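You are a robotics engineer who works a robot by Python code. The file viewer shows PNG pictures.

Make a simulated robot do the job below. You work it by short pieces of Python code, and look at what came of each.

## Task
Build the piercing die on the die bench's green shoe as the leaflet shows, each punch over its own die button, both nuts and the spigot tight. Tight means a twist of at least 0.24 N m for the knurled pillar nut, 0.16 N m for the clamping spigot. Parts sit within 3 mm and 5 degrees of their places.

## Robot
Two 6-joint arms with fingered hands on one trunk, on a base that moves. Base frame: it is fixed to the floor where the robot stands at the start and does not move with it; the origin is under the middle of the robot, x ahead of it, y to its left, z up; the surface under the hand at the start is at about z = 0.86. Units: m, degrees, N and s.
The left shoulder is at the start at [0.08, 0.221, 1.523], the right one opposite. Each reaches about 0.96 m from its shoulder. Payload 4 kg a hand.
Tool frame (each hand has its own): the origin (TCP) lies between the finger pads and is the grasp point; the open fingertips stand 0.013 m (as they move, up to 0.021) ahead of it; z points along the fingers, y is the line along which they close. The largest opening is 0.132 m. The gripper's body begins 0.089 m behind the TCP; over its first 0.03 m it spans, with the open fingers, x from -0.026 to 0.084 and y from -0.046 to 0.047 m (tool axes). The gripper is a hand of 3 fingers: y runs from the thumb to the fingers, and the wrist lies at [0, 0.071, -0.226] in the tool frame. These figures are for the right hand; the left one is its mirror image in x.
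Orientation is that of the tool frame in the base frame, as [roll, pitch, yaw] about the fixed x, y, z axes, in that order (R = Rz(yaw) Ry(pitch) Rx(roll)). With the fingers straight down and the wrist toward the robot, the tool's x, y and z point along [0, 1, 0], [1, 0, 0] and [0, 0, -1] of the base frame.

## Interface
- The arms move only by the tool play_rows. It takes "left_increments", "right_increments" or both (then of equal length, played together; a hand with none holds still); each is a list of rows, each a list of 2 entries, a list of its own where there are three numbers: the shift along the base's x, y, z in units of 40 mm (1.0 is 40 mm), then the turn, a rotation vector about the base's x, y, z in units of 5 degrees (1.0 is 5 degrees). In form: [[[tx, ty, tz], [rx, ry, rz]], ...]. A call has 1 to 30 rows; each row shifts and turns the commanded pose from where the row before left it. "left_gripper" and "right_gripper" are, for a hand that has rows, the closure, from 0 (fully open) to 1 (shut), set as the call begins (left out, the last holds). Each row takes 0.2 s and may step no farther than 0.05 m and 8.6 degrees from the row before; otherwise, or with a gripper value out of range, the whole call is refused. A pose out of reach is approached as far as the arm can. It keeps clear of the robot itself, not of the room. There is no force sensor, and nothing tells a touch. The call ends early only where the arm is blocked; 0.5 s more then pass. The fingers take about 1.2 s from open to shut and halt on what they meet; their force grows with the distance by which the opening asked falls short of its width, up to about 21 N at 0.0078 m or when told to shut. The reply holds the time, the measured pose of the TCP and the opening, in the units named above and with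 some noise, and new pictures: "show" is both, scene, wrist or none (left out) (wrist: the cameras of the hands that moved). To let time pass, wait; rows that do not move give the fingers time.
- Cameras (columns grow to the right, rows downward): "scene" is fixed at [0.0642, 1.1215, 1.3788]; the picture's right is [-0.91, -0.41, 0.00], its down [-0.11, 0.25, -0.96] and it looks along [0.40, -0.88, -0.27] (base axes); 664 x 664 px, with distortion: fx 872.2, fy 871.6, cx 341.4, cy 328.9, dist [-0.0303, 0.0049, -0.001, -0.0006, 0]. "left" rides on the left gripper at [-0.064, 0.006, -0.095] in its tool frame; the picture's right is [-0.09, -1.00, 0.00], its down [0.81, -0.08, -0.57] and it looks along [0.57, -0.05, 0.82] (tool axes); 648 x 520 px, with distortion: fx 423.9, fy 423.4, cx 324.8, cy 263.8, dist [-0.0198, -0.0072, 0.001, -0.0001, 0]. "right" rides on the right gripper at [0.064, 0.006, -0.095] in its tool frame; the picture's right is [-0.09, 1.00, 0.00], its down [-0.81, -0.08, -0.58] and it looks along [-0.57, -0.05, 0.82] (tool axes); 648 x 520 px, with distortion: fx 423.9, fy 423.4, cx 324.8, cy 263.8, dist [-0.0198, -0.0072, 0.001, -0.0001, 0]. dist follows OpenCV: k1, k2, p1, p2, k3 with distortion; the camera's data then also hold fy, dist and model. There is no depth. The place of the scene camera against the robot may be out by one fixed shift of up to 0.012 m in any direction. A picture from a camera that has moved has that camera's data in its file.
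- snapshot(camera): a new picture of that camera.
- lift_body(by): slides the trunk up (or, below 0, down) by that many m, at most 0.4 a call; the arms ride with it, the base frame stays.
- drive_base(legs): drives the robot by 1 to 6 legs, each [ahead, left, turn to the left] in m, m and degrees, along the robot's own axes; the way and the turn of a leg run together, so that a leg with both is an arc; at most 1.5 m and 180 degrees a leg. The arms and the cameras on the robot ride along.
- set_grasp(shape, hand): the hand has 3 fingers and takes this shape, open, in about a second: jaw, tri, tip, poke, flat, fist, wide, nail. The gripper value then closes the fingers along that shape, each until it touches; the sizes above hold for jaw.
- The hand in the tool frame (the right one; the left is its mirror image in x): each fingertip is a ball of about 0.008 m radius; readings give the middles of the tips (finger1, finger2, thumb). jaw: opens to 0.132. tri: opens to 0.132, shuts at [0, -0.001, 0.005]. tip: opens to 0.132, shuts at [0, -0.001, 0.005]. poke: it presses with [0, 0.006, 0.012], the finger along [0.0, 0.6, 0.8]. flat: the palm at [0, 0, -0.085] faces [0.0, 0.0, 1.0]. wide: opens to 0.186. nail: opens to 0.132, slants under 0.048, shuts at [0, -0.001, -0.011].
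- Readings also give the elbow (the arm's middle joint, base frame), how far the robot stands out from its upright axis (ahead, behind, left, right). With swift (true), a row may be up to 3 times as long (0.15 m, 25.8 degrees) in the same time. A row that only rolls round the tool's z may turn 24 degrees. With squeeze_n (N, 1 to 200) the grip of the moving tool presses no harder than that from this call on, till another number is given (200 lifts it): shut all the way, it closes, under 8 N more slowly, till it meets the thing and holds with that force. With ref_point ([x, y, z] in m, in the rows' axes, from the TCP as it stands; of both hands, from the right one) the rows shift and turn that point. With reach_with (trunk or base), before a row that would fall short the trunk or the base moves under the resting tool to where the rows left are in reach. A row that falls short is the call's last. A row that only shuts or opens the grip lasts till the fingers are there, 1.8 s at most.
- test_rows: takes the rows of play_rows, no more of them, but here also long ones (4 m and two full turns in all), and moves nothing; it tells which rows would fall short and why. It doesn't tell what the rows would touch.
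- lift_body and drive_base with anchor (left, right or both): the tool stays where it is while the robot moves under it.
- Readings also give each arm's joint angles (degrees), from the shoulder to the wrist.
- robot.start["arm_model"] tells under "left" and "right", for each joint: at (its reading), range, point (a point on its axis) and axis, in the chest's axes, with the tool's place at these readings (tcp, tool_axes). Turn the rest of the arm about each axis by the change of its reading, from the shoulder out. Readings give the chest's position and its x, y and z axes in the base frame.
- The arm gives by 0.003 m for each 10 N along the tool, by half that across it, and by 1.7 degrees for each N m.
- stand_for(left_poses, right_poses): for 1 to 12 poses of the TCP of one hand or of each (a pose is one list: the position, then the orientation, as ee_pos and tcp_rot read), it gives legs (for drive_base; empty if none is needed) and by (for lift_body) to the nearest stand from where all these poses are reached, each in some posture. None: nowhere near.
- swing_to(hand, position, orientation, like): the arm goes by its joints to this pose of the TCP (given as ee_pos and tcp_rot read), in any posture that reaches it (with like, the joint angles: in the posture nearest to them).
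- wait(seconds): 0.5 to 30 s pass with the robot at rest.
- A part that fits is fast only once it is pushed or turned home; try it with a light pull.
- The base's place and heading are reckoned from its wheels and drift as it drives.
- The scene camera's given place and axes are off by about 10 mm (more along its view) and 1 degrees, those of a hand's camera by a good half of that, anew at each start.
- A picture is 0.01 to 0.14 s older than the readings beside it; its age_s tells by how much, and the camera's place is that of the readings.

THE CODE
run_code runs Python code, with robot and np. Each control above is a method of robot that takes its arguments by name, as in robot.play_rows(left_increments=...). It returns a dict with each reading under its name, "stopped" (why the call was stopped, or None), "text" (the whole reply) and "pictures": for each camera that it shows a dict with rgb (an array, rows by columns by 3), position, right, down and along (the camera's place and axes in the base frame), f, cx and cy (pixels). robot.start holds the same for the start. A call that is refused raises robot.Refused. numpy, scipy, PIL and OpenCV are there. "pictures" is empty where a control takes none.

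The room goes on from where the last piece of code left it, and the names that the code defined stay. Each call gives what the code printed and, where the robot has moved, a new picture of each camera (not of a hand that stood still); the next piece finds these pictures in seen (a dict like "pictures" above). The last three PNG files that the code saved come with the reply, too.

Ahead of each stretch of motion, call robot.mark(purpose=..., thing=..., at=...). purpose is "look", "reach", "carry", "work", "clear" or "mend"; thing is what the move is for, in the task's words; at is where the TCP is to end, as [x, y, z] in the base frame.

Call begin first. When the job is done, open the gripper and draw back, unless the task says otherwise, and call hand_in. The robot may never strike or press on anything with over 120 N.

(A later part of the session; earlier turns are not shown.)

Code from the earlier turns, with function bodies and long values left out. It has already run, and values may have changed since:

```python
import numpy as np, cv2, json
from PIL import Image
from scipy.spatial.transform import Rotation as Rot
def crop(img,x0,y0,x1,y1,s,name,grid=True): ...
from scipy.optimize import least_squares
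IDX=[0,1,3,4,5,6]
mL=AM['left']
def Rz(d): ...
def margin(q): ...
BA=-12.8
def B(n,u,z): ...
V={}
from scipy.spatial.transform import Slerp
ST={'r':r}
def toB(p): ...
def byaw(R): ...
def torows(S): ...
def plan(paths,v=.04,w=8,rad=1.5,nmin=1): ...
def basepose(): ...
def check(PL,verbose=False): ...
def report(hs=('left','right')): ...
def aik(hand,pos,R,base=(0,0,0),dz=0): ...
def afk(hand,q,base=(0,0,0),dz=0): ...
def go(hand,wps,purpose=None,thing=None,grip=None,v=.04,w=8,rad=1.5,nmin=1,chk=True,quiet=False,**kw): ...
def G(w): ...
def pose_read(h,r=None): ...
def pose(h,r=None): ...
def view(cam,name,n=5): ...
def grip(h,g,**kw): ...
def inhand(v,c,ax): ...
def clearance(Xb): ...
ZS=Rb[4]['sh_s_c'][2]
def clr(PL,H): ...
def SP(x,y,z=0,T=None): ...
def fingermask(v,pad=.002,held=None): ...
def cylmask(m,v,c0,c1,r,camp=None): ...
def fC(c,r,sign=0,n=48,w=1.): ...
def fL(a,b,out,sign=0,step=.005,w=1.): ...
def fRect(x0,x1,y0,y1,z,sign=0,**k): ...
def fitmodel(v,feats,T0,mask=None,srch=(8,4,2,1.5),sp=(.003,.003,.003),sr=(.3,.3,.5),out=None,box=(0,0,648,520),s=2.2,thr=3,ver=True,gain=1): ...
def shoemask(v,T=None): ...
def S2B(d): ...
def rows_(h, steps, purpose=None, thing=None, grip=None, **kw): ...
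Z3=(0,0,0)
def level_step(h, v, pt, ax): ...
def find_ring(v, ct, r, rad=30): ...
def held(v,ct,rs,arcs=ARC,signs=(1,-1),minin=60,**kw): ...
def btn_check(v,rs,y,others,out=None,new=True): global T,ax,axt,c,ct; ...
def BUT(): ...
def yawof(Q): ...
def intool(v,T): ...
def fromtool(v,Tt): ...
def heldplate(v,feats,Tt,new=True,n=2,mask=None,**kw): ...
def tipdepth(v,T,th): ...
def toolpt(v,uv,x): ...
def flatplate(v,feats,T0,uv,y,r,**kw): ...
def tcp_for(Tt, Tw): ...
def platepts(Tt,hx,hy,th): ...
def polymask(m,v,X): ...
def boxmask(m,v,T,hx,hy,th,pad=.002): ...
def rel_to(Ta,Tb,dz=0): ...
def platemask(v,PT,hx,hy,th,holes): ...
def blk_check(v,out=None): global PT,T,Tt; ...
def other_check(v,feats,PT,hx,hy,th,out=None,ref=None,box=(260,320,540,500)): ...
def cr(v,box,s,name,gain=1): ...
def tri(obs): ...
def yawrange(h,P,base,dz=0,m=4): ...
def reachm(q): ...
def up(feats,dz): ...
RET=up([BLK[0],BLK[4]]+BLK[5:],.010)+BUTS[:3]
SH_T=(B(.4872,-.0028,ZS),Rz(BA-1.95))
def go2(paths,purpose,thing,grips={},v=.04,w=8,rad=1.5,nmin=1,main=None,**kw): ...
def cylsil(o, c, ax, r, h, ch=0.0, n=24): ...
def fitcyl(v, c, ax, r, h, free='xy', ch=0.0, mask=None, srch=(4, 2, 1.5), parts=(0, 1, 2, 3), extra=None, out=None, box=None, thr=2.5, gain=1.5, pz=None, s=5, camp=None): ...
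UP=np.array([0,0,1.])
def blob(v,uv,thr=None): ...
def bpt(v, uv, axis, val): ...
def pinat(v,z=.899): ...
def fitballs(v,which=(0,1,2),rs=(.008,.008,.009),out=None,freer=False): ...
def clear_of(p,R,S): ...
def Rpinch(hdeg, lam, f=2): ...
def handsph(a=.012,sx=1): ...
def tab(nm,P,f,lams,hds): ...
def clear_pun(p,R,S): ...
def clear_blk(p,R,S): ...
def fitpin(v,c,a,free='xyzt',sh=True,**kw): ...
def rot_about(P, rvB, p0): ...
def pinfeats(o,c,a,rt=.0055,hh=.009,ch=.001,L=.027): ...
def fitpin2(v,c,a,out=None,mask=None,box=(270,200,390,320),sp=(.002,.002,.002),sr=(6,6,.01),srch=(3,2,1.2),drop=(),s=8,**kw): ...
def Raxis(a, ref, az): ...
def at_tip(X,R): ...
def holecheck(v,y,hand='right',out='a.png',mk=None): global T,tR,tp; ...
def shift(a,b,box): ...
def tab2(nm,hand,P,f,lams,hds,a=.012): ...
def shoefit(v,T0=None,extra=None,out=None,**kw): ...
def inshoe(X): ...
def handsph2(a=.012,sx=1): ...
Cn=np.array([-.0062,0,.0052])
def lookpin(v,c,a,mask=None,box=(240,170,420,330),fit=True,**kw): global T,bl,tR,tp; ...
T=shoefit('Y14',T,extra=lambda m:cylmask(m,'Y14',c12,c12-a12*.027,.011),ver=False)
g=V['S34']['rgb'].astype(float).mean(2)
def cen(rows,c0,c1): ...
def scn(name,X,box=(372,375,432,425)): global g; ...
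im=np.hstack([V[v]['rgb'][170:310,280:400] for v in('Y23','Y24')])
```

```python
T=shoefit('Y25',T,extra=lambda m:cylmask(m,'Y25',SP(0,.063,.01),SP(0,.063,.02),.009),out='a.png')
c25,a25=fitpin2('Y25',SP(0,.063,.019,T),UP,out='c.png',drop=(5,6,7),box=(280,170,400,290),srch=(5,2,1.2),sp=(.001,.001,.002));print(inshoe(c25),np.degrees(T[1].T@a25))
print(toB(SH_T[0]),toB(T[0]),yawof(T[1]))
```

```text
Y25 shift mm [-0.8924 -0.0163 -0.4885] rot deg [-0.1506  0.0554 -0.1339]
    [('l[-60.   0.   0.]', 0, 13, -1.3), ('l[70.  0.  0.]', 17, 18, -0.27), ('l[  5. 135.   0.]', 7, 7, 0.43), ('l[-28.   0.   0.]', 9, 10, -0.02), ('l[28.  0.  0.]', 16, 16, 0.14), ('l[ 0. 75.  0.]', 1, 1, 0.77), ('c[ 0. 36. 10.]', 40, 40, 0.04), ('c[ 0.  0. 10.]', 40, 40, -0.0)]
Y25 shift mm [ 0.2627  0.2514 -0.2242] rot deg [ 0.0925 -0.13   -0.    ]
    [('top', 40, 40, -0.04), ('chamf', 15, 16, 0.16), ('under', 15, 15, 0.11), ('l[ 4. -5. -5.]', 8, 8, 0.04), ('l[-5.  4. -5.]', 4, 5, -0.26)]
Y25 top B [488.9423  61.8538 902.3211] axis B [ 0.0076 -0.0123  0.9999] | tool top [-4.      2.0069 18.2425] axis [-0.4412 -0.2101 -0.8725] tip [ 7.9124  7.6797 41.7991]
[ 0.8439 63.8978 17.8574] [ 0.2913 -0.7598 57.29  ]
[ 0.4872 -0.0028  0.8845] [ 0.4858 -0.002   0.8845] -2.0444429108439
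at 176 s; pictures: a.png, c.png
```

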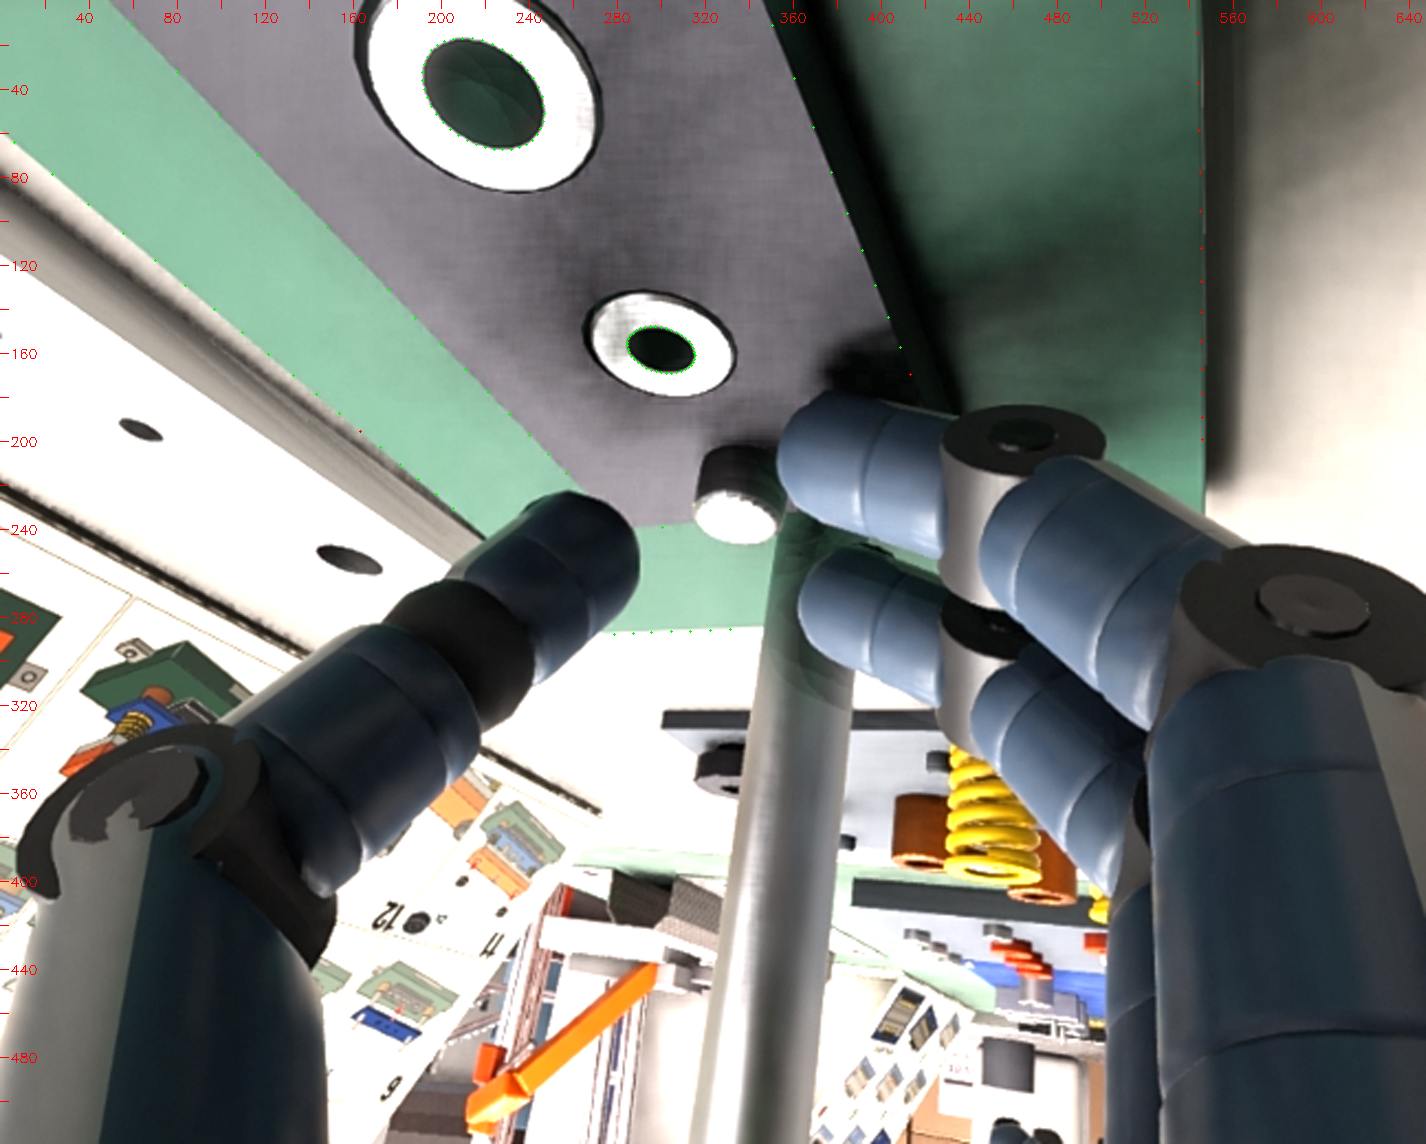

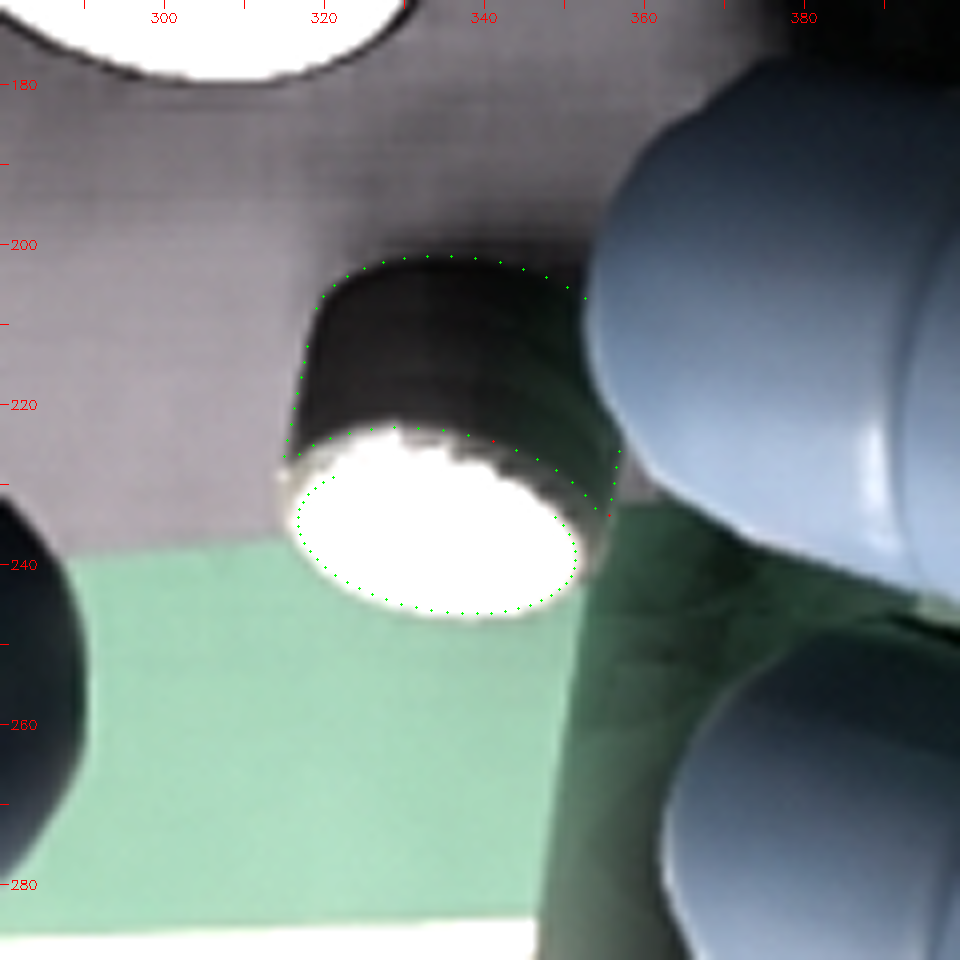

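```python
SH_T=(B(.4866,-.0023,ZS),Rz(BA-1.95));PIL_=[toB(SP(0,y))[:2] for y in(.095,-.095)]
bs,dz=basepose();print(dz)
def handsph3(a1,a2,at,sx=1):
    S=handsph2(a2,sx);S[:15]=handsph2(a1,sx)[:15];S[30:45]=handsph2(at-.001,sx)[30:45];return S
Sg=handsph3(.006,.011,.0105);So=handsph2(.015)
P2=B(.4058,-.4398,.8985)
for d_ in(dz,0,.03):
    print('dz',d_)
    for hd in(135,142,150,158):
        o=[]
        for lam in(58,62):
            R=Rpinch(hd,lam)
            o.append([round(margin(aik('right',P-R@Cn,R,bs,d_))) for P in(P2,SP(0,-.063,.022),SP(0,-.063,.045))]+[round(float(clear_of(SP(0,-.063,.022)-R@Cn,R,S_)[0]*1000),1) for S_ in(Sg,So)])
        print('  ',hd,o)
```

```text
-0.0391999999999999
dz -0.0391999999999999
   135 [[32, 14, 17, 8.5, 2.7], [31, 12, 15, 8.4, 4.0]]
   142 [[33, 21, 24, 7.2, 2.1], [32, 18, 21, 7.1, 3.4]]
   150 [[34, 31, 34, 5.8, 0.8], [35, 27, 30, 5.8, 2.3]]
   158 [[29, 41, 37, 3.9, -1.2], [31, 38, 39, 4.0, 0.6]]
dz 0
   135 [[34, 9, 12, 8.5, 2.7], [33, 6, 9, 8.4, 4.0]]
   142 [[35, 16, 19, 7.2, 2.1], [34, 12, 15, 7.1, 3.4]]
   150 [[37, 26, 29, 5.8, 0.8], [36, 20, 24, 5.8, 2.3]]
   158 [[33, 39, 42, 3.9, -1.2], [31, 32, 36, 4.0, 0.6]]
dz 0.03
   135 [[35, 4, 8, 8.5, 2.7], [35, 1, 5, 8.4, 4.0]]
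   142 [[37, 11, 15, 7.2, 2.1], [36, 6, 11, 7.1, 3.4]]
   150 [[37, 21, 25, 5.8, 0.8], [36, 15, 19, 5.8, 2.3]]
   158 [[33, 35, 38, 3.9, -1.2], [31, 27, 31, 4.0, 0.6]]
at 176 s; pictures: none, as the robot has not moved
```

```python
Rq=Rpinch(148,61);pq=P2-Rq@Cn;p0,R0c=pose('right');sl=Slerp([0,1],Rot.from_matrix([R0c,Rq]))
print(np.degrees(Rot.from_matrix(Rq@R0c.T).magnitude()))
def report_path(hand,PL,S,pun=True):
    check(PL);cl=[clear_of(p,R,S) for p,R in PL[hand]]
    print('pil',[round(float(c[0]*1000)) for c in cl]);print('zmin',[round(float(c[2]),3) for c in cl])
    if pun: print('pun',[round(float(clear_pun(p,R,S)[0]*1000)) for p,R in PL[hand]])
    b,dz_=basepose();Q=np.array([aik(hand,p,R,b,dz_) if aik(hand,p,R,b,dz_) is not None else np.full(7,np.nan) for p,R in PL[hand]]);print('max joint step',np.nanmax(np.abs(np.diff(Q,axis=0)),0).round(),'j6',Q[:,5].round())
wps=[(p0+B(-.015,-.008,.02),R0c),(B(.385,0,.975),sl(.1).as_matrix()),(B(.36,-.2,1.0),sl(.45).as_matrix()),(B(.385,-.41,.965),sl(.95).as_matrix()),(pq+UP*.016,Rq)]
PL=plan({'right':wps},.04,8,1.5);report_path('right',PL,handsph2(.018))
```

```text
127.34653626760817
right 20 margins [43, 39, 33, 27, 22, 17, 14, 11, 9, 7, -2, 6, 8, 9, 11, 13, 16, 19, 24, 29, 32] end [ 69. -32.   0. 115.  53. -72.   7.]
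pil [13, 24, 53, 72, 69, 66, 62, 66, 78, 94, 109, 122, 136, 152, 170, 190, 211, 233, 254, 266, 270]
zmin [0.895, 0.908, 0.924, 0.939, 0.95, 0.959, 0.964, 0.969, 0.973, 0.975, 0.975, 0.972, 0.968, 0.964, 0.961, 0.958, 0.955, 0.949, 0.935, 0.914, 0.904]
pun [157, 155, 153, 156, 157, 157, 136, 109, 88, 77, 69, 64, 60, 52, 50, 39, 36, 35, 30, 24, 27]
max joint step [ 14.   4.   0.   6.  19.   9. 338.] j6 [-57. -59. -63. -66. -67. -67. -64. -60. -55. -49. -43. -37. -35. -36. -43. -52. -61. -68. -72. -72. -72.]
at 176 s; pictures: none, as the robot has not moved
```

```python
def jpath(hand,pg,Rg,S,N=8,zmin=.94,clr_=.02,start=None,mar=6,wt=0.,qg=None,extra=None,pun=False):
    b,dz_=basepose();p0,Rr0=start or pose(hand)
    q0=np.array(ST['r'][hand+'_joint angles']) if start is None else aik(hand,p0,Rr0,b,dz_)
    q1=aik(hand,pg,Rg,b,dz_) if qg is None else qg
    e0=p0-afk(hand,q0,b,dz_)[0];e1=pg-afk(hand,q1,b,dz_)[0];rg=np.array(mL['range'])[IDX];ss=np.linspace(0,1,N+2)
    def build(x):
        Q=[q0]
        for xi in x.reshape(N,6): q=np.zeros(7);q[IDX]=xi;Q.append(q)
        Q.append(q1);F=[afk(hand,q,b,dz_) for q in Q]
        return np.array(Q),[(p+e0*(1-s)+e1*s,R) for (p,R),s in zip(F,ss)]
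    def f(x):
        Q,F=build(x);P=np.array([a for a,_ in F]);Rm=np.array([a for _,a in F])
        res=[np.diff(P,axis=0).ravel()*10,np.diff(P,2,axis=0).ravel()*15,np.diff(Rm,axis=0).ravel()*.7,np.diff(Q,axis=0).ravel()*.008,Rm[:,:2,2].ravel()*wt*10]
        X=toB(np.concatenate([p+S[:,:3]@R.T for p,R in F[1:-1]]));r=np.tile(S[:,3],N)
        res+=[np.minimum(clearance(X)-r-clr_,0)*60,np.minimum(X[:,2]-r-zmin,0)*60]
        if extra: res.append(extra(F[1:-1],X,r))
        return np.concatenate(res)
    lo=np.tile(rg[:,0]+mar,N);hi=np.tile(rg[:,1]-mar,N)
    x0=np.clip(np.array([(q0+(q1-q0)*s)[IDX] for s in ss[1:-1]]).ravel(),lo+.01,hi-.01)
    s=least_squares(f,x0,bounds=(lo,hi),x_scale=20,max_nfev=50);Q,F=build(s.x)
    for q,(p,R) in zip(Q,F): print(np.round(toB(p),3),round(byaw(R)),np.round(Rz(-BA)@R[:,2],2),np.round(q))
    return F[1:-1]+[(pg,Rg)]
st=(p0+B(-.022,-.012,.03),R0c)
W=jpath('right',pq+UP*.05,Rq,handsph2(.018)[::3],start=st,N=7,zmin=.945)
wps=[st]+W+[(pq+UP*.016,Rq)]
PL=plan({'right':wps},.04,8.2,1.2);report_path('right',PL,handsph2(.018))
```

```text
[0.462 0.039 0.947] 255 [ 0.33  0.37 -0.87] [-38. -12.   0. 112. -44. -62. -94.]
[ 0.488 -0.011  0.966] 242 [ 0.38  0.43 -0.82] [-28. -15.   0. 117. -38. -61. -90.]
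[ 0.504 -0.073  0.978] 219 [ 0.52  0.54 -0.67] [-16. -22.   0. 121. -33. -52. -76.]
[ 0.499 -0.151  0.986] 173 [ 0.65  0.57 -0.51] [  3. -28.   0. 125. -15. -51. -69.]
[ 0.486 -0.216  0.99 ] 132 [ 0.82  0.43 -0.37] [ 17. -33.   0. 127.  -2. -56. -53.]
[ 0.468 -0.274  0.991] 104 [ 0.93  0.19 -0.32] [ 30. -35.   0. 128.  12. -63. -37.]
[ 0.449 -0.33   0.987] 79 [ 0.93 -0.07 -0.35] [ 44. -36.   0. 128.  26. -72. -20.]
[ 0.427 -0.383  0.974] 50 [ 0.86 -0.3  -0.41] [ 58. -35.   0. 126.  39. -75.  -4.]
[ 0.406 -0.437  0.956] 12 [ 0.74 -0.46 -0.48] [ 69. -33.   0. 121.  51. -75.  11.]
right 32 margins [43, 39, 34, 30, 28, 27, 26, 25, 24, 23, 22, 22, 21, 21, 20, 20, 20, 19, 19, 19, 19, 19, 19, 19, 20, 20, 21, 22, 23, 24, 27, 30, 32] end [ 69. -32.   0. 115.  53. -72.   7.]
pil [13, 24, 40, 25, 7, 3, 15, 0, -14, 4, 21, 36, 50, 65, 80, 95, 109, 125, 140, 156, 163, 168, 173, 179, 188, 198, 210, 223, 239, 256, 266, 270, 270]
zmin [0.895, 0.909, 0.926, 0.94, 0.947, 0.953, 0.958, 0.962, 0.965, 0.966, 0.966, 0.964, 0.961, 0.957, 0.954, 0.951, 0.948, 0.946, 0.945, 0.944, 0.943, 0.943, 0.943, 0.943, 0.943, 0.943, 0.944, 0.944, 0.944, 0.941, 0.932, 0.917, 0.904]
pun [157, 155, 142, 124, 104, 85, 70, 58, 50, 45, 44, 46, 49, 50, 40, 31, 25, 22, 20, 20, 21, 22, 21, 20, 19, 19, 19, 21, 23, 28, 29, 28, 27]
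max joint step [5. 3. 0. 5. 5. 3. 5.] j6 [-57. -59. -61. -61. -59. -56. -53. -52. -51. -51. -51. -52. -53. -54. -56. -57. -59. -61. -63. -64. -66. -68. -70. -72. -73. -74. -75. -75. -75.
 -75. -74. -73. -72.]
at 176 s; pictures: none, as the robot has not moved
```

```python
ns=[.465,.47,.468,.462,.452,.44,.425];us=[.0,-.06,-.14,-.21,-.275,-.335,-.388];zs=[1.005,1.05,1.055,1.035,1.01,.992,.975]
wps=[st]+[(B(n_,u_,z_),R) for n_,u_,z_,(p,R) in zip(ns,us,zs,W[:-1])]+[(pq+UP*.045,Rq),(pq+UP*.016,Rq)]
PL=plan({'right':wps},.045,8.4,1.0);report_path('right',PL,handsph2(.018))
rw=torows(PL['right']);print(max(np.linalg.norm(r_[0])*40 for r_ in rw),max(np.linalg.norm(r_[1])*5 for r_ in rw));print(robot.test_rows(right_increments=rw[:30])['text'][:300])
```

```text
right 31 margins [43, 39, 31, 24, 19, 15, 12, 11, 10, 9, 9, 9, 10, 10, 11, 12, 13, 14, 15, 15, 16, 17, 18, 19, 20, 21, 22, 23, 25, 27, 29, 32] end [ 69. -32.   0. 115.  53. -72.   7.]
pil [13, 25, 43, 45, 37, 33, 30, 31, 34, 41, 47, 55, 65, 77, 90, 104, 119, 135, 152, 168, 178, 182, 187, 193, 201, 212, 224, 238, 254, 265, 270, 270]
zmin [0.895, 0.911, 0.943, 0.975, 0.999, 1.016, 1.029, 1.035, 1.036, 1.035, 1.031, 1.024, 1.014, 1.004, 0.995, 0.986, 0.977, 0.969, 0.963, 0.958, 0.954, 0.952, 0.949, 0.947, 0.946, 0.945, 0.944, 0.943, 0.939, 0.932, 0.919, 0.904]
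pun [157, 155, 152, 151, 147, 142, 136, 130, 124, 120, 114, 102, 92, 82, 70, 60, 52, 44, 39, 37, 34, 30, 27, 24, 23, 22, 22, 23, 26, 28, 29, 27]
max joint step [6. 3. 0. 8. 5. 4. 5.] j6 [-57. -60. -64. -67. -68. -67. -66. -64. -63. -62. -61. -61. -61. -61. -61. -62. -63. -64. -66. -67. -69. -72. -74. -75. -75. -76. -76. -76. -76.
 -75. -73. -72.]
39.343355627522854 8.397563613417248
right hand would fall short: row 14, 15, 16, 17, 18, 19, 20, 21, 22, 23, 24, 25, 26, 27, 28, 29, 30 (row 14: the arm would meet the robot's body; short by 0.017 m and 8.0 degrees; another posture of the arm reaches the last pose; with reach_with the robot looks for a place from which the rows are in
at 176 s; pictures: scene
```

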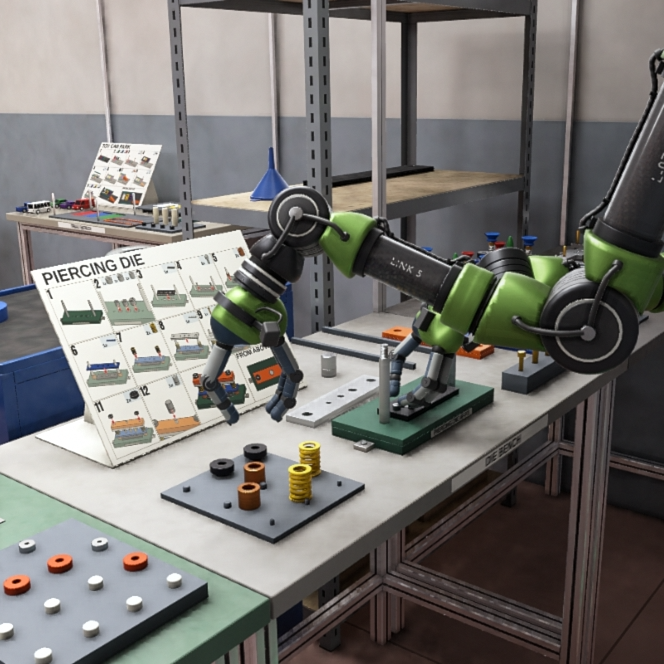

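```python
def testw(hand,wps,start=None,full=False):
    P=[start or pose(hand)]+list(wps);rw=[[list(map(float,(b[0]-a[0])/.04)),list(map(float,np.degrees(Rot.from_matrix(b[1]@a[1].T).as_rotvec())/5))] for a,b in zip(P[:-1],P[1:])]
    t=robot.test_rows(**{hand+'_increments':rw})['text'];return t if full else t.split('\n')[0][:330]
for dn in(.05,.10):
    ns2=np.array(ns)+dn*np.array([.2,.6,1,1,1,.8,.5])
    for hd in(148,170):
        Rq=Rpinch(hd,61);pq=P2-Rq@Cn
        w_=[st]+[(B(n_,u_,z_),R) for n_,u_,z_,(p,R) in zip(ns2,us,zs,W[:-1])]+[(pq+UP*.045,Rq),(pq+UP*.016,Rq),(pq,Rq)]
        print(dn,hd,testw('right',w_));print([np.round(aik('right',p,R,bs,dz)[:2]).tolist() for p,R in w_])
```

```text
0.05 148 right hand would fall short: row 6, 7, 8, 9, 10, 11 (row 6: the arm would meet the robot's body; short by 0.066 m and 33.0 degrees; another posture of the arm reaches the last pose; with reach_with the robot looks for a place from which the rows are in reach)
[[-38.0, -12.0], [-32.0, -14.0], [-19.0, -19.0], [1.0, -23.0], [15.0, -28.0], [27.0, -30.0], [40.0, -31.0], [54.0, -32.0], [69.0, -33.0], [69.0, -32.0], [69.0, -32.0]]
0.05 170 right hand would fall short: row 6, 7, 8, 9, 10, 11 (row 6: the arm would meet the robot's body; short by 0.066 m and 33.0 degrees; another posture of the arm reaches the last pose; with reach_with the robot looks for a place from which the rows are in reach)
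[[-38.0, -12.0], [-32.0, -14.0], [-19.0, -19.0], [1.0, -23.0], [15.0, -28.0], [27.0, -30.0], [40.0, -31.0], [54.0, -32.0], [80.0, -23.0], [80.0, -23.0], [80.0, -22.0]]
0.1 148 right hand would fall short: row 7, 8, 9, 10, 11 (row 7: the arm would meet the robot's body; short by 0.024 m and 12.0 degrees; another posture of the arm reaches the last pose; with reach_with the robot looks for a place from which the rows are in reach)
[[-38.0, -12.0], [-30.0, -13.0], [-15.0, -15.0], [3.0, -15.0], [14.0, -19.0], [24.0, -22.0], [35.0, -25.0], [49.0, -29.0], [69.0, -33.0], [69.0, -32.0], [69.0, -32.0]]
0.1 170 right hand would fall short: row 7, 8, 9, 10, 11 (row 7: the arm would meet the robot's body; short by 0.024 m and 12.0 degrees; another posture of the arm reaches the last pose; with reach_with the robot looks for a place from which the rows are in reach)
[[-38.0, -12.0], [-30.0, -13.0], [-15.0, -15.0], [3.0, -15.0], [14.0, -19.0], [24.0, -22.0], [35.0, -25.0], [49.0, -29.0], [80.0, -23.0], [80.0, -23.0], [80.0, -22.0]]
at 176 s; pictures: scene
```

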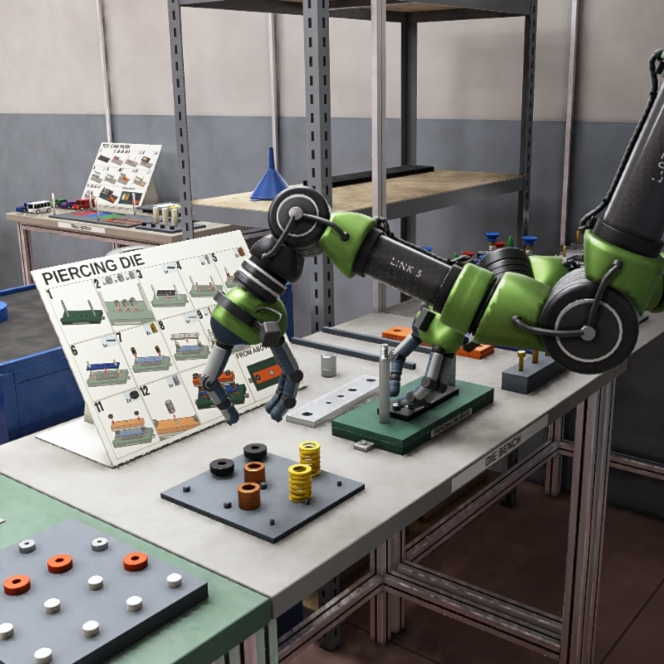

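```python
import re
q0=np.array(ST['r']['right_joint angles']);b_,dz_=basepose();e0=pose('right')[0]-afk('right',q0,b_,dz_)[0]
for j1 in(0,15,30,45,60,75):
    Q=[q0+(np.array([j1,-5,0,100,-30,-60,-90.])-q0)*s for s in np.linspace(0,1,8)[1:]]+[np.array([j1,j2,0,100,-30,-60,-90.]) for j2 in np.arange(-8,-50,-2)]
    t=testw('right',[(afk('right',q,b_,dz_)[0]+e0,afk('right',q,b_,dz_)[1]) for q in Q]);m_=re.search(r'row (\d+):',t)
    print(j1,Q[int(m_.group(1))-1][1] if m_ else None,t[t.find('('):][:70])
for back,du,turn in((.08,0,-12),(.05,0,-20),(0,0,-28),(.12,0,0),(.1,-.04,0)):
    bb=np.array([b_[0],b_[1],0])+B(-back,du,0);bs2=(bb[0],bb[1],b_[2]+turn);o=[]
    for P,hd in((P2,138),(P2,148),(B(.43,-.3,.95),140),(B(.43,-.15,.93),138),(SP(0,-.063,.03),138)):
        R=Rpinch(hd,61);q=aik('right',P-R@Cn,R,bs2,dz_);o.append((int(q[0]),int(q[1]),int(q[5]),int(q[6]),round(margin(q))))
    print(back,du,turn,o)
```

```text
0 -46.0 (row 27: the arm would meet the robot's body; short by 0.005 m and 0.0
15 -26.0 (row 17: the arm would meet the robot's body; short by 0.006 m and 0.0
30 -26.0 (row 17: the arm would meet the robot's body; short by 0.023 m and 2.0
45 -26.0 (row 17: the arm would meet the robot's body; short by 0.026 m and 2.0
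60 -30.0 (row 19: the arm would meet the robot's body; short by 0.003 m and 0.0
75 -48.0 (row 28: joint 1 at its end (1 is at the shoulder); short by 0.004 m a
0.08 0 -12 [(20, -20, -40, 48, 42), (28, -20, -51, 29, 42), (-10, -20, -41, 97, 34), (-39, -9, -50, 138, 34), (-43, 6, -49, 145, 26)]
0.05 0 -20 [(10, -20, -38, 51, 42), (18, -20, -49, 31, 42), (-20, -19, -41, 100, 34), (-48, -8, -51, 139, 33), (-52, 7, -50, 146, 25)]
0 0 -28 [(3, -23, -38, 50, 40), (11, -23, -50, 29, 40), (-30, -22, -41, 103, 32), (-59, -9, -52, 142, 30), (-62, 5, -51, 148, 24)]
0.12 0 0 [(38, -19, -43, 42, 43), (45, -18, -55, 25, 43), (6, -21, -40, 89, 33), (-24, -11, -48, 135, 37), (-29, 3, -49, 143, 29)]
0.1 -0.04 0 [(30, -24, -37, 50, 39), (39, -24, -49, 29, 39), (-4, -23, -41, 105, 32), (-32, -10, -53, 143, 28), (-35, 5, -52, 149, 22)]
at 176 s; pictures: scene
```

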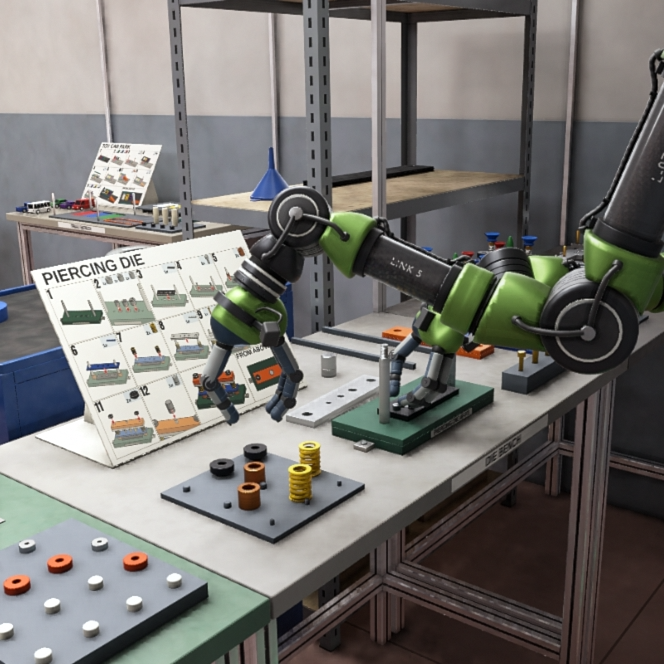

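```python
import inspect
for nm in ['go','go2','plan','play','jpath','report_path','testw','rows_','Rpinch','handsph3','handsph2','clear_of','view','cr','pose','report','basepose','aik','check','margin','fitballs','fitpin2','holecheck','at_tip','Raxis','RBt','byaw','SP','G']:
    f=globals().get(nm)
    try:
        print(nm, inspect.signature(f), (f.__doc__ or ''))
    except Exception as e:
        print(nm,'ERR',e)
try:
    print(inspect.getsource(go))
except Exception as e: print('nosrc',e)
print(ST['r'].keys())
print(ST['r']['text'])
for c in ['scene','right','left']:
    view(c,'c2_'+c,1) if False else None
```

```text
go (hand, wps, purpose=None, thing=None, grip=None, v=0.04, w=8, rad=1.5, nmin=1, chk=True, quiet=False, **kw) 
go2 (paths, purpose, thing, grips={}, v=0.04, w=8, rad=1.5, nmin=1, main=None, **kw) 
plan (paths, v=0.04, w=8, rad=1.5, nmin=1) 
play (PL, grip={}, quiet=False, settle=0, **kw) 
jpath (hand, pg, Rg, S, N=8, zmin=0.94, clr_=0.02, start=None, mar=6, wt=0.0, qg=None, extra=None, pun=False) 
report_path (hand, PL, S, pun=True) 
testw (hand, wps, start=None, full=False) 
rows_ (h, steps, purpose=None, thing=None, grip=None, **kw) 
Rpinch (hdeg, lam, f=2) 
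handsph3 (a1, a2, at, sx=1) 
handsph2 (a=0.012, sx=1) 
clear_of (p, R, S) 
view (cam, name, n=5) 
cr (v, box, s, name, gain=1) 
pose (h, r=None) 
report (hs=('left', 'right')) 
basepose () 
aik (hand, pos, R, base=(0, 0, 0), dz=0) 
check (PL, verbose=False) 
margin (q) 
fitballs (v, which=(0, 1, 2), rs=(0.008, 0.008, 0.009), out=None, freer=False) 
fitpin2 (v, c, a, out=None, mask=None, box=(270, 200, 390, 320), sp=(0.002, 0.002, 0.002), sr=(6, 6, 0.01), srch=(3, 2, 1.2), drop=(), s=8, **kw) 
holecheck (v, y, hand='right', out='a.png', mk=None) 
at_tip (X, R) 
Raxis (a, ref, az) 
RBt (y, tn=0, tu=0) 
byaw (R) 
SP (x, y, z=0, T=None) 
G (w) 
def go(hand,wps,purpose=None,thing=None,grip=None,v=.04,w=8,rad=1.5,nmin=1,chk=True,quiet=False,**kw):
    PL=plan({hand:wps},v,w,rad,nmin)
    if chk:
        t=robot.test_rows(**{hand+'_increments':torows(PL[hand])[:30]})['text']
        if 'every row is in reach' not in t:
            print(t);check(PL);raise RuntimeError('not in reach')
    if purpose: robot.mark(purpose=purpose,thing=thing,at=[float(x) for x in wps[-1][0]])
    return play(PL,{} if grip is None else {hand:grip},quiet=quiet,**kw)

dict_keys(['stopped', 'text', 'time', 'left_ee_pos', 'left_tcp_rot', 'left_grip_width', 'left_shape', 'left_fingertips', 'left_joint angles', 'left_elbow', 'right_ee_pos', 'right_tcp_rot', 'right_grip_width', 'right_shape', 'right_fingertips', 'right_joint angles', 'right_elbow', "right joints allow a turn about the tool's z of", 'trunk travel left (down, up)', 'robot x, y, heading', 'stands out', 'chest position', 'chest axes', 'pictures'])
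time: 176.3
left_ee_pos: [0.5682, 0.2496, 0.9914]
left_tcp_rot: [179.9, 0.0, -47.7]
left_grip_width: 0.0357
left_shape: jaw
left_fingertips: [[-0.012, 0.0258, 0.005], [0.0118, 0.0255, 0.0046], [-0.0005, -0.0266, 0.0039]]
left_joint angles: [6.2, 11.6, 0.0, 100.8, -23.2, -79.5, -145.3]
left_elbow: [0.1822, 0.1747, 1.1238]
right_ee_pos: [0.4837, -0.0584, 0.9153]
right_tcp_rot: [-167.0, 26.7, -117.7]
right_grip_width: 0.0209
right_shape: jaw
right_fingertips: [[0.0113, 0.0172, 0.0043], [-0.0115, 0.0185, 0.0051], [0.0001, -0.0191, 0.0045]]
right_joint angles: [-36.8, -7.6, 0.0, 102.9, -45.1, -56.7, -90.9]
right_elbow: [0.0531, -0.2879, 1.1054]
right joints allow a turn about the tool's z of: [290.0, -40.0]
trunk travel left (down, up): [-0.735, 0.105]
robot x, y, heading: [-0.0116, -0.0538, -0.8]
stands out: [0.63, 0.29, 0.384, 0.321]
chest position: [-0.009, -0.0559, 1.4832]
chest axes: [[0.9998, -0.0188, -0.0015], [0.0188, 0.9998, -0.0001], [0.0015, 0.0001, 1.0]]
at 176 s; pictures: none, as the robot has not moved
```

```python
for c in ['scene','right','left']:
    view(c,'c2_'+c,3)
    Image.fromarray(np.clip(V['c2_'+c]['rgb']*1.3,0,255).astype(np.uint8)).save(c+'.png')
```

```text
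at 176 s; pictures: scene.png, right.png, left.png
```

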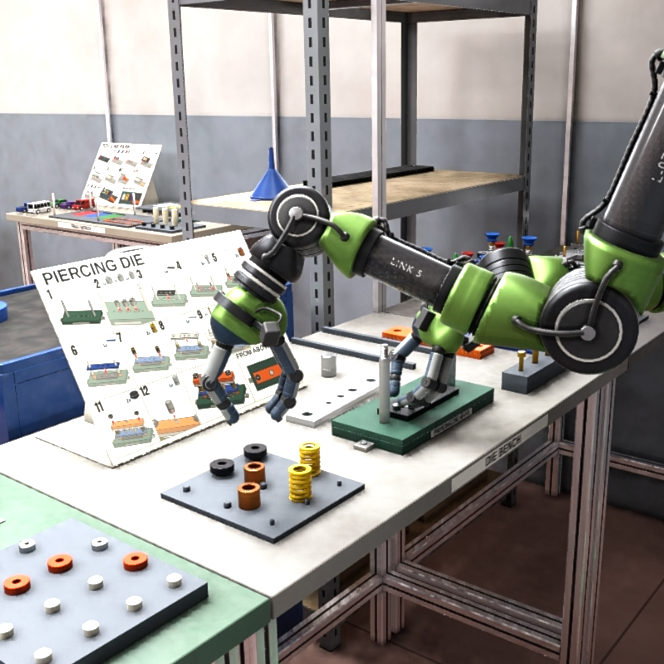

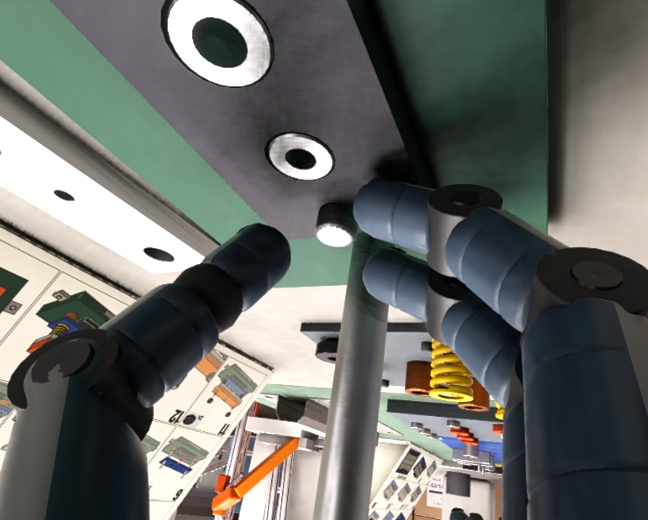

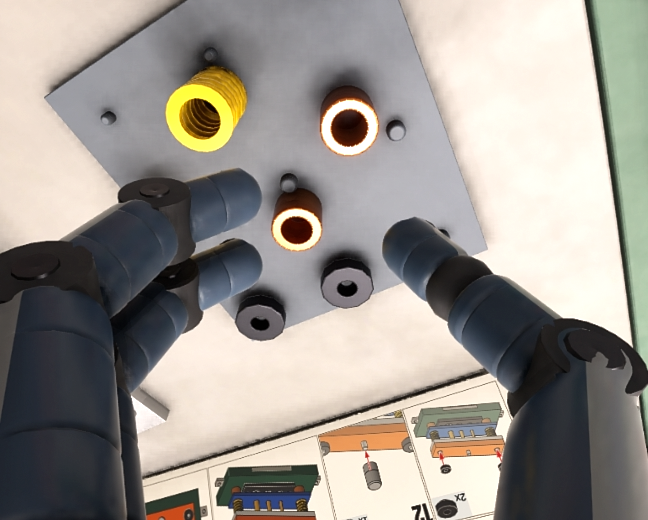

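```python
b0,dz0=basepose();print(b0,dz0)
def stepped(b,a,l=0,t=0):
    h=np.radians(b[2]);return [b[0]+a*np.cos(h)-l*np.sin(h),b[1]+a*np.sin(h)+l*np.cos(h),b[2]+t]
Sp=handsph3(.014,.014,.014)
H2=SP(0,-.063,.010)
for bs in [stepped(b0,-.12),stepped(b0,-.10,0,-6),stepped(b0,-.08,0,-12),stepped(b0,-.10,-.03,0),stepped(b0,-.12,-.05,0)]:
    print('base',np.round(bs,3))
    for hd in (138,143,148):
        R=Rpinch(hd,61)
        for nm,X in (('pick',P2),('pickup',P2+[0,0,.04]),('place',H2+[0,0,.008]),('placeup',H2+[0,0,.035])):
            p=X-R@Cn;q=aik('right',p,R,bs,dz0)
            if hd==138 or nm=='pick': print('  ',hd,nm,None if q is None else np.round(q),round(margin(q)), 'pil %.1f'%(clear_of(p,R,Sp)[0]*1000),'pun %.1f'%(clear_pun(p,R,Sp)[0]*1000),clear_blk(p,R,Sp) if nm=='pick' else '')
print(mL['range'])
```

```text
[-0.0116, -0.0538, -0.8] -0.0391999999999999
base [-0.132 -0.052 -0.8  ]
   138 pick [ 33. -22.   0. 106.  33. -40.  49.] 41 pil 251.6 pun 24.0 ([(30, -0.5), (31, -0.2), (32, 0.1), (33, 0.3)], 0.8895)
   138 pickup [ 33. -23.   0. 113.  29. -45.  54.] 34 pil 251.6 pun 31.4 
   138 place [-32.   6.   0.  80. -41. -49. 148.] 24 pil 4.2 pun 131.2 
   138 placeup [-32.   5.   0.  85. -39. -53. 144.] 28 pil 4.2 pun 133.1 
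   143 pick [ 37. -22.   0. 106.  40. -45.  38.] 41 pil 260.5 pun 27.5 ([(30, -0.5), (31, -0.2), (32, 0.1), (33, 0.3)], 0.8895)
   148 pick [ 41. -21.   0. 105.  45. -51.  29.] 42 pil 269.9 pun 30.5 ([(30, -0.5), (31, -0.2), (32, 0.1), (33, 0.3)], 0.8895)
base [-0.112 -0.052 -6.8  ]
   138 pick [ 25. -22.   0. 106.  31. -39.  51.] 41 pil 251.6 pun 24.0 ([(30, -0.5), (31, -0.2), (32, 0.1), (33, 0.3)], 0.8895)
   138 pickup [ 25. -23.   0. 113.  28. -44.  56.] 34 pil 251.6 pun 31.4 
   138 place [-39.   7.   0.  78. -42. -49. 149.] 23 pil 4.2 pun 131.2 
   138 placeup [-39.   6.   0.  84. -39. -53. 145.] 27 pil 4.2 pun 133.1 
   143 pick [ 29. -22.   0. 106.  39. -44.  40.] 41 pil 260.5 pun 27.5 ([(30, -0.5), (31, -0.2), (32, 0.1), (33, 0.3)], 0.8895)
   148 pick [ 33. -22.   0. 106.  44. -50.  31.] 41 pil 269.9 pun 30.5 ([(30, -0.5), (31, -0.2), (32, 0.1), (33, 0.3)], 0.8895)
base [ -0.092  -0.053 -12.8  ]
   138 pick [ 17. -22.   0. 106.  30. -38.  53.] 41 pil 251.6 pun 24.0 ([(30, -0.5), (31, -0.2), (32, 0.1), (33, 0.3)], 0.8895)
   138 pickup [ 17. -23.   0. 113.  26. -44.  58.] 34 pil 251.6 pun 31.4 
   138 place [-45.   8.   0.  77. -42. -49. 150.] 22 pil 4.2 pun 131.2 
   138 placeup [-45.   7.   0.  82. -40. -53. 146.] 26 pil 4.2 pun 133.1 
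   143 pick [ 21. -22.   0. 106.  38. -43.  42.] 41 pil 260.5 pun 27.5 ([(30, -0.5), (31, -0.2), (32, 0.1), (33, 0.3)], 0.8895)
   148 pick [ 26. -22.   0. 106.  43. -49.  32.] 41 pil 269.9 pun 30.5 ([(30, -0.5), (31, -0.2), (32, 0.1), (33, 0.3)], 0.8895)
base [-0.112 -0.082 -0.8  ]
   138 pick [ 29. -27.   0. 109.  30. -36.  53.] 38 pil 251.6 pun 24.0 ([(30, -0.5), (31, -0.2), (32, 0.1), (33, 0.3)], 0.8895)
   138 pickup [ 29. -28.   0. 116.  26. -42.  58.] 31 pil 251.6 pun 31.4 
   138 place [-37.   6.   0.  80. -44. -52. 153.] 19 pil 4.2 pun 131.2 
   138 placeup [-37.   5.   0.  85. -42. -56. 149.] 23 pil 4.2 pun 133.1 
   143 pick [ 34. -27.   0. 109.  39. -42.  40.] 38 pil 260.5 pun 27.5 ([(30, -0.5), (31, -0.2), (32, 0.1), (33, 0.3)], 0.8895)
   148 pick [ 38. -26.   0. 109.  45. -48.  30.] 38 pil 269.9 pun 30.5 ([(30, -0.5), (31, -0.2), (32, 0.1), (33, 0.3)], 0.8895)
base [-0.132 -0.102 -0.8  ]
   138 pick [ 21. -25.   0. 108.  21. -33.  65.] 39 pil 251.6 pun 24.0 ([(30, -0.5), (31, -0.2), (32, 0.1), (33, 0.3)], 0.8895)
   138 pickup [ 21. -26.   0. 115.  18. -39.  68.] 32 pil 251.6 pun 31.4 
   138 place [-38.  11.   0.  74. -45. -52. 155.] 17 pil 4.2 pun 131.2 
   138 placeup [-38.  10.   0.  79. -43. -55. 150.] 22 pil 4.2 pun 133.1 
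   143 pick [ 26. -26.   0. 108.  32. -38.  50.] 39 pil 260.5 pun 27.5 ([(30, -0.5), (31, -0.2), (32, 0.1), (33, 0.3)], 0.8895)
   148 pick [ 31. -26.   0. 108.  40. -43.  38.] 39 pil 269.9 pun 30.5 ([(30, -0.5), (31, -0.2), (32, 0.1), (33, 0.3)], 0.8895)
[[-107.0, 107.0], [-66.0, 124.0], [0.0, 0.0], [2.0, 147.0], [-164.0, 164.0], [-115.0, 115.0], [-172.0, 172.0]]
at 176 s; pictures: none, as the robot has not moved
```

```python
for bs,dz_ in [(stepped(b0,-.12),0),(stepped(b0,-.12),dz0),(stepped(b0,-.14),dz0),(stepped(b0,-.14),0),(stepped(b0,-.12,.02),dz0),(stepped(b0,-.12,.04),dz0)]:
    print('base',np.round(bs,3),dz_)
    for hd in (138,145):
        R=Rpinch(hd,61)
        for nm,X in (('pick',P2),('pickup',P2+[0,0,.06]),('place',H2+[0,0,.008])):
            p=X-R@Cn;q=aik('right',p,R,bs,dz_)
            if hd==138 or nm=='pick': print('  ',hd,nm,None if q is None else np.round(q),round(margin(q)))
R=Rpinch(140,61);print(byaw(R),Rz(-BA)@R)
print(Cn,toB(P2))
```

```text
base [-0.132 -0.052 -0.8  ] 0
   138 pick [ 33. -20.   0.  98.  38. -35.  43.] 46
   138 pickup [ 33. -22.   0. 110.  31. -43.  51.] 37
   138 place [-32.   8.   0.  71. -46. -44. 155.] 17
   145 pick [ 39. -20.   0.  98.  47. -43.  28.] 46
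base [-0.132 -0.052 -0.8  ] -0.0391999999999999
   138 pick [ 33. -22.   0. 106.  33. -40.  49.] 41
   138 pickup [ 33. -23.   0. 117.  28. -48.  56.] 30
   138 place [-32.   6.   0.  80. -41. -49. 148.] 24
   145 pick [ 39. -22.   0. 106.  42. -48.  34.] 41
base [-0.152 -0.052 -0.8  ] -0.0391999999999999
   138 pick [ 30. -19.   0. 104.  30. -39.  52.] 43
   138 pickup [ 30. -20.   0. 115.  25. -48.  59.] 32
   138 place [-31.   9.   0.  76. -41. -48. 148.] 24
   145 pick [ 36. -19.   0. 104.  40. -46.  38.] 43
base [-0.152 -0.052 -0.8  ] 0
   138 pick [ 30. -18.   0.  96.  35. -34.  47.] 48
   138 pickup [ 30. -20.   0. 108.  28. -42.  55.] 39
   138 place [-31.  10.   0.  67. -46. -42. 155.] 17
   145 pick [ 36. -18.   0.  96.  45. -42.  31.] 48
base [-0.131 -0.032 -0.8  ] -0.0391999999999999
   138 pick [ 37. -20.   0. 105.  36. -42.  44.] 42
   138 pickup [ 37. -21.   0. 115.  31. -51.  51.] 32
   138 place [-30.   4.   0.  82. -40. -48. 146.] 26
   145 pick [ 42. -20.   0. 104.  44. -50.  31.] 43
base [-0.131 -0.012 -0.8  ] -0.0391999999999999
   138 pick [ 40. -18.   0. 103.  38. -45.  40.] 44
   138 pickup [ 40. -19.   0. 114.  33. -53.  48.] 33
   138 place [-28.   3.   0.  84. -38. -46. 143.] 29
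   145 pick [ 45. -18.   0. 103.  45. -53.  29.] 44
4.4044793234797055 [[ 0.6112 -0.4214  0.67  ]
 [ 0.0471 -0.8257 -0.5622]
 [ 0.7901  0.3752 -0.4848]]
[-0.0062  0.      0.0052] [ 0.4058 -0.4398  0.8985]
at 176 s; pictures: none, as the robot has not moved
```

```python
p0,R0=pose('right')
wps=[(p0+B(-.022,-.012,.03),R0),(p0+B(-.03,-.02,.075),R0)]
PL=plan({'right':wps},.02,8,1.0)
report_path('right',PL,handsph3(.018,.018,.019))
go('right',wps,'clear','headed pin',v=.02,rad=1.0)
pR,_=pose('right')
robot.mark(purpose='reach',thing='second headed pin',at=[float(x) for x in pR+np.array([-.12,.03,0])])
r=robot.drive_base(legs=[[-.12,.03,0]]);ST['r']=r;print(r['stopped']);report()
```

```text
right 6 margins [43, 41, 37, 34, 30, 28, 26] end [ -38.  -12.    0.  121.  -41.  -68. -100.]
pil [13, 18, 29, 37, 43, 47, 48]
zmin [0.895, 0.902, 0.915, 0.931, 0.949, 0.964, 0.97]
pun [157, 156, 155, 158, 166, 173, 176]
max joint step [1. 1. 0. 4. 1. 2. 2.] j6 [-57. -58. -60. -63. -65. -67. -68.]
right B [0.4535 0.0308 0.9892] byaw 255.04 z [ 0.3277  0.3655 -0.8712] w 0.0197 [-38.6, -12.1, 0.0, 119.1, -41.7, -66.6, -98.7]
t 178.0 stopped None base [-0.0117, -0.0538, -0.8] chest z 1.4831
  err mm [-0.3425 -0.2493 -2.6411] deg [-0.0557  0.0567 -0.0598]
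None
left B [0.3705 0.3761 0.9899] byaw 325.19 z [-0.0019 -0.0021 -1.    ] w 0.0357 [6.2, 11.6, 0.0, 100.8, -23.2, -79.5, -145.3]
right B [0.3272 0.0372 0.9887] byaw 255.04 z [ 0.3246  0.3684 -0.8712] w 0.0197 [-38.5, -12.0, 0.0, 119.1, -41.6, -66.6, -98.7]
t 180.1 stopped None base [-0.1343, -0.0229, -0.9] chest z 1.4821
at 180 s; pictures: scene, right, left
```

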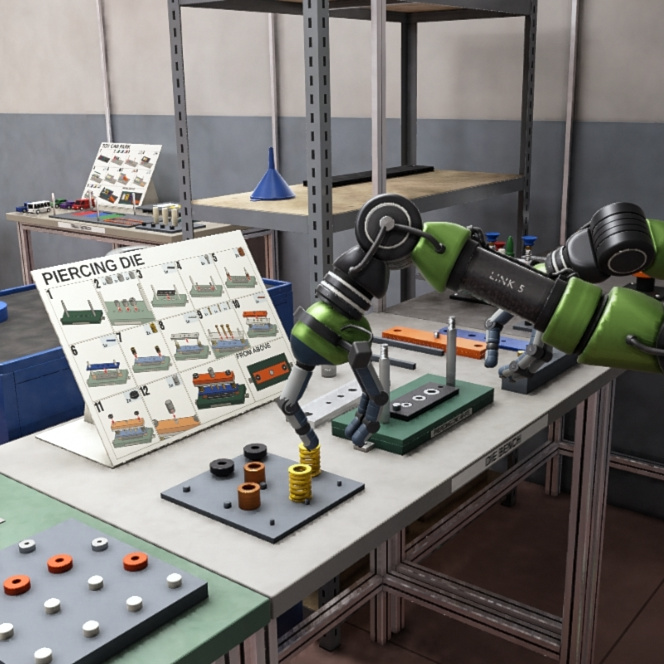

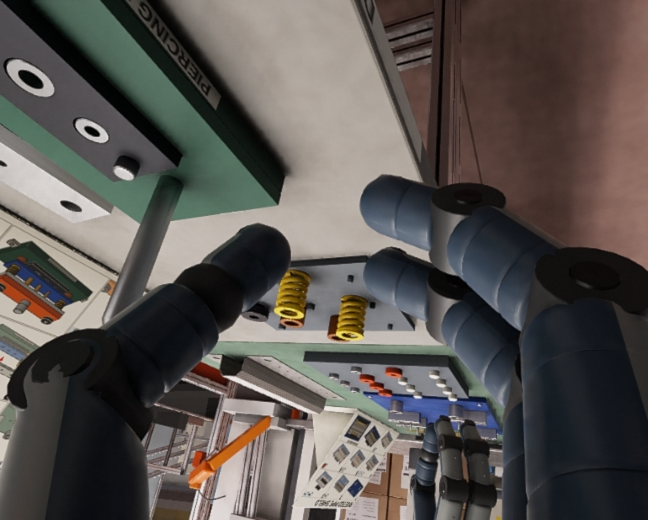

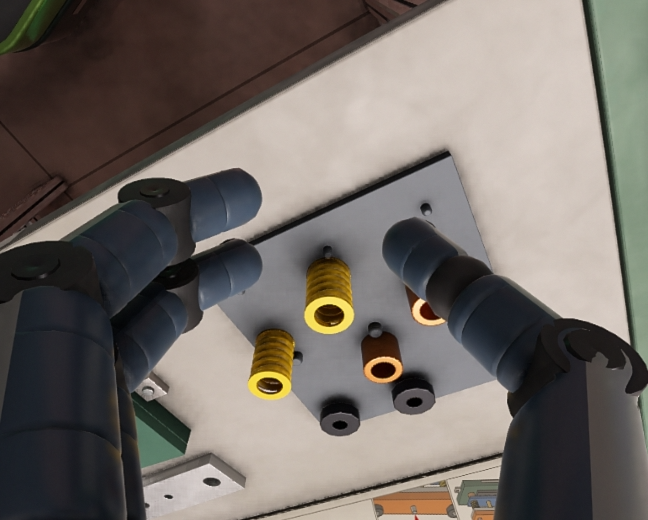

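```python
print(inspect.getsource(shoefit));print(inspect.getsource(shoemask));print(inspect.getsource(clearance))
view('right','bk1',4);view('left','bk1L',4)
Tn=shoefit('bk1',SH_T,RET)
print(toB(Tn[0])*1000,toB(SH_T[0])*1000)
```

```text
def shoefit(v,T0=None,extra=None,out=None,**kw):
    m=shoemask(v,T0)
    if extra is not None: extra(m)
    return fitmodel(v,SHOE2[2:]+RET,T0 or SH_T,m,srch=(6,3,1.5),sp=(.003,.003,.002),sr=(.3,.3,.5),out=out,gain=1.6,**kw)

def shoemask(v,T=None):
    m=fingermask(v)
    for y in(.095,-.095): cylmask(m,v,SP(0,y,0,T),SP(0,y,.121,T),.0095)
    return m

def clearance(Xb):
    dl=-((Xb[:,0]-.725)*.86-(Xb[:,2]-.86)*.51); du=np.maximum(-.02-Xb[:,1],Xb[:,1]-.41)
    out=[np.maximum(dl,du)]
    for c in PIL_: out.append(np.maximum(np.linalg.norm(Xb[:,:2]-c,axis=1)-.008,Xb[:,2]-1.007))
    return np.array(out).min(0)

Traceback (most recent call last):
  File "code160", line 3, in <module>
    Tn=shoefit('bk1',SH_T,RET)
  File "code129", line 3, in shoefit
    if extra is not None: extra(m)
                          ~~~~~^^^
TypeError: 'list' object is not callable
at 180 s; pictures: none, as the robot has not moved
```

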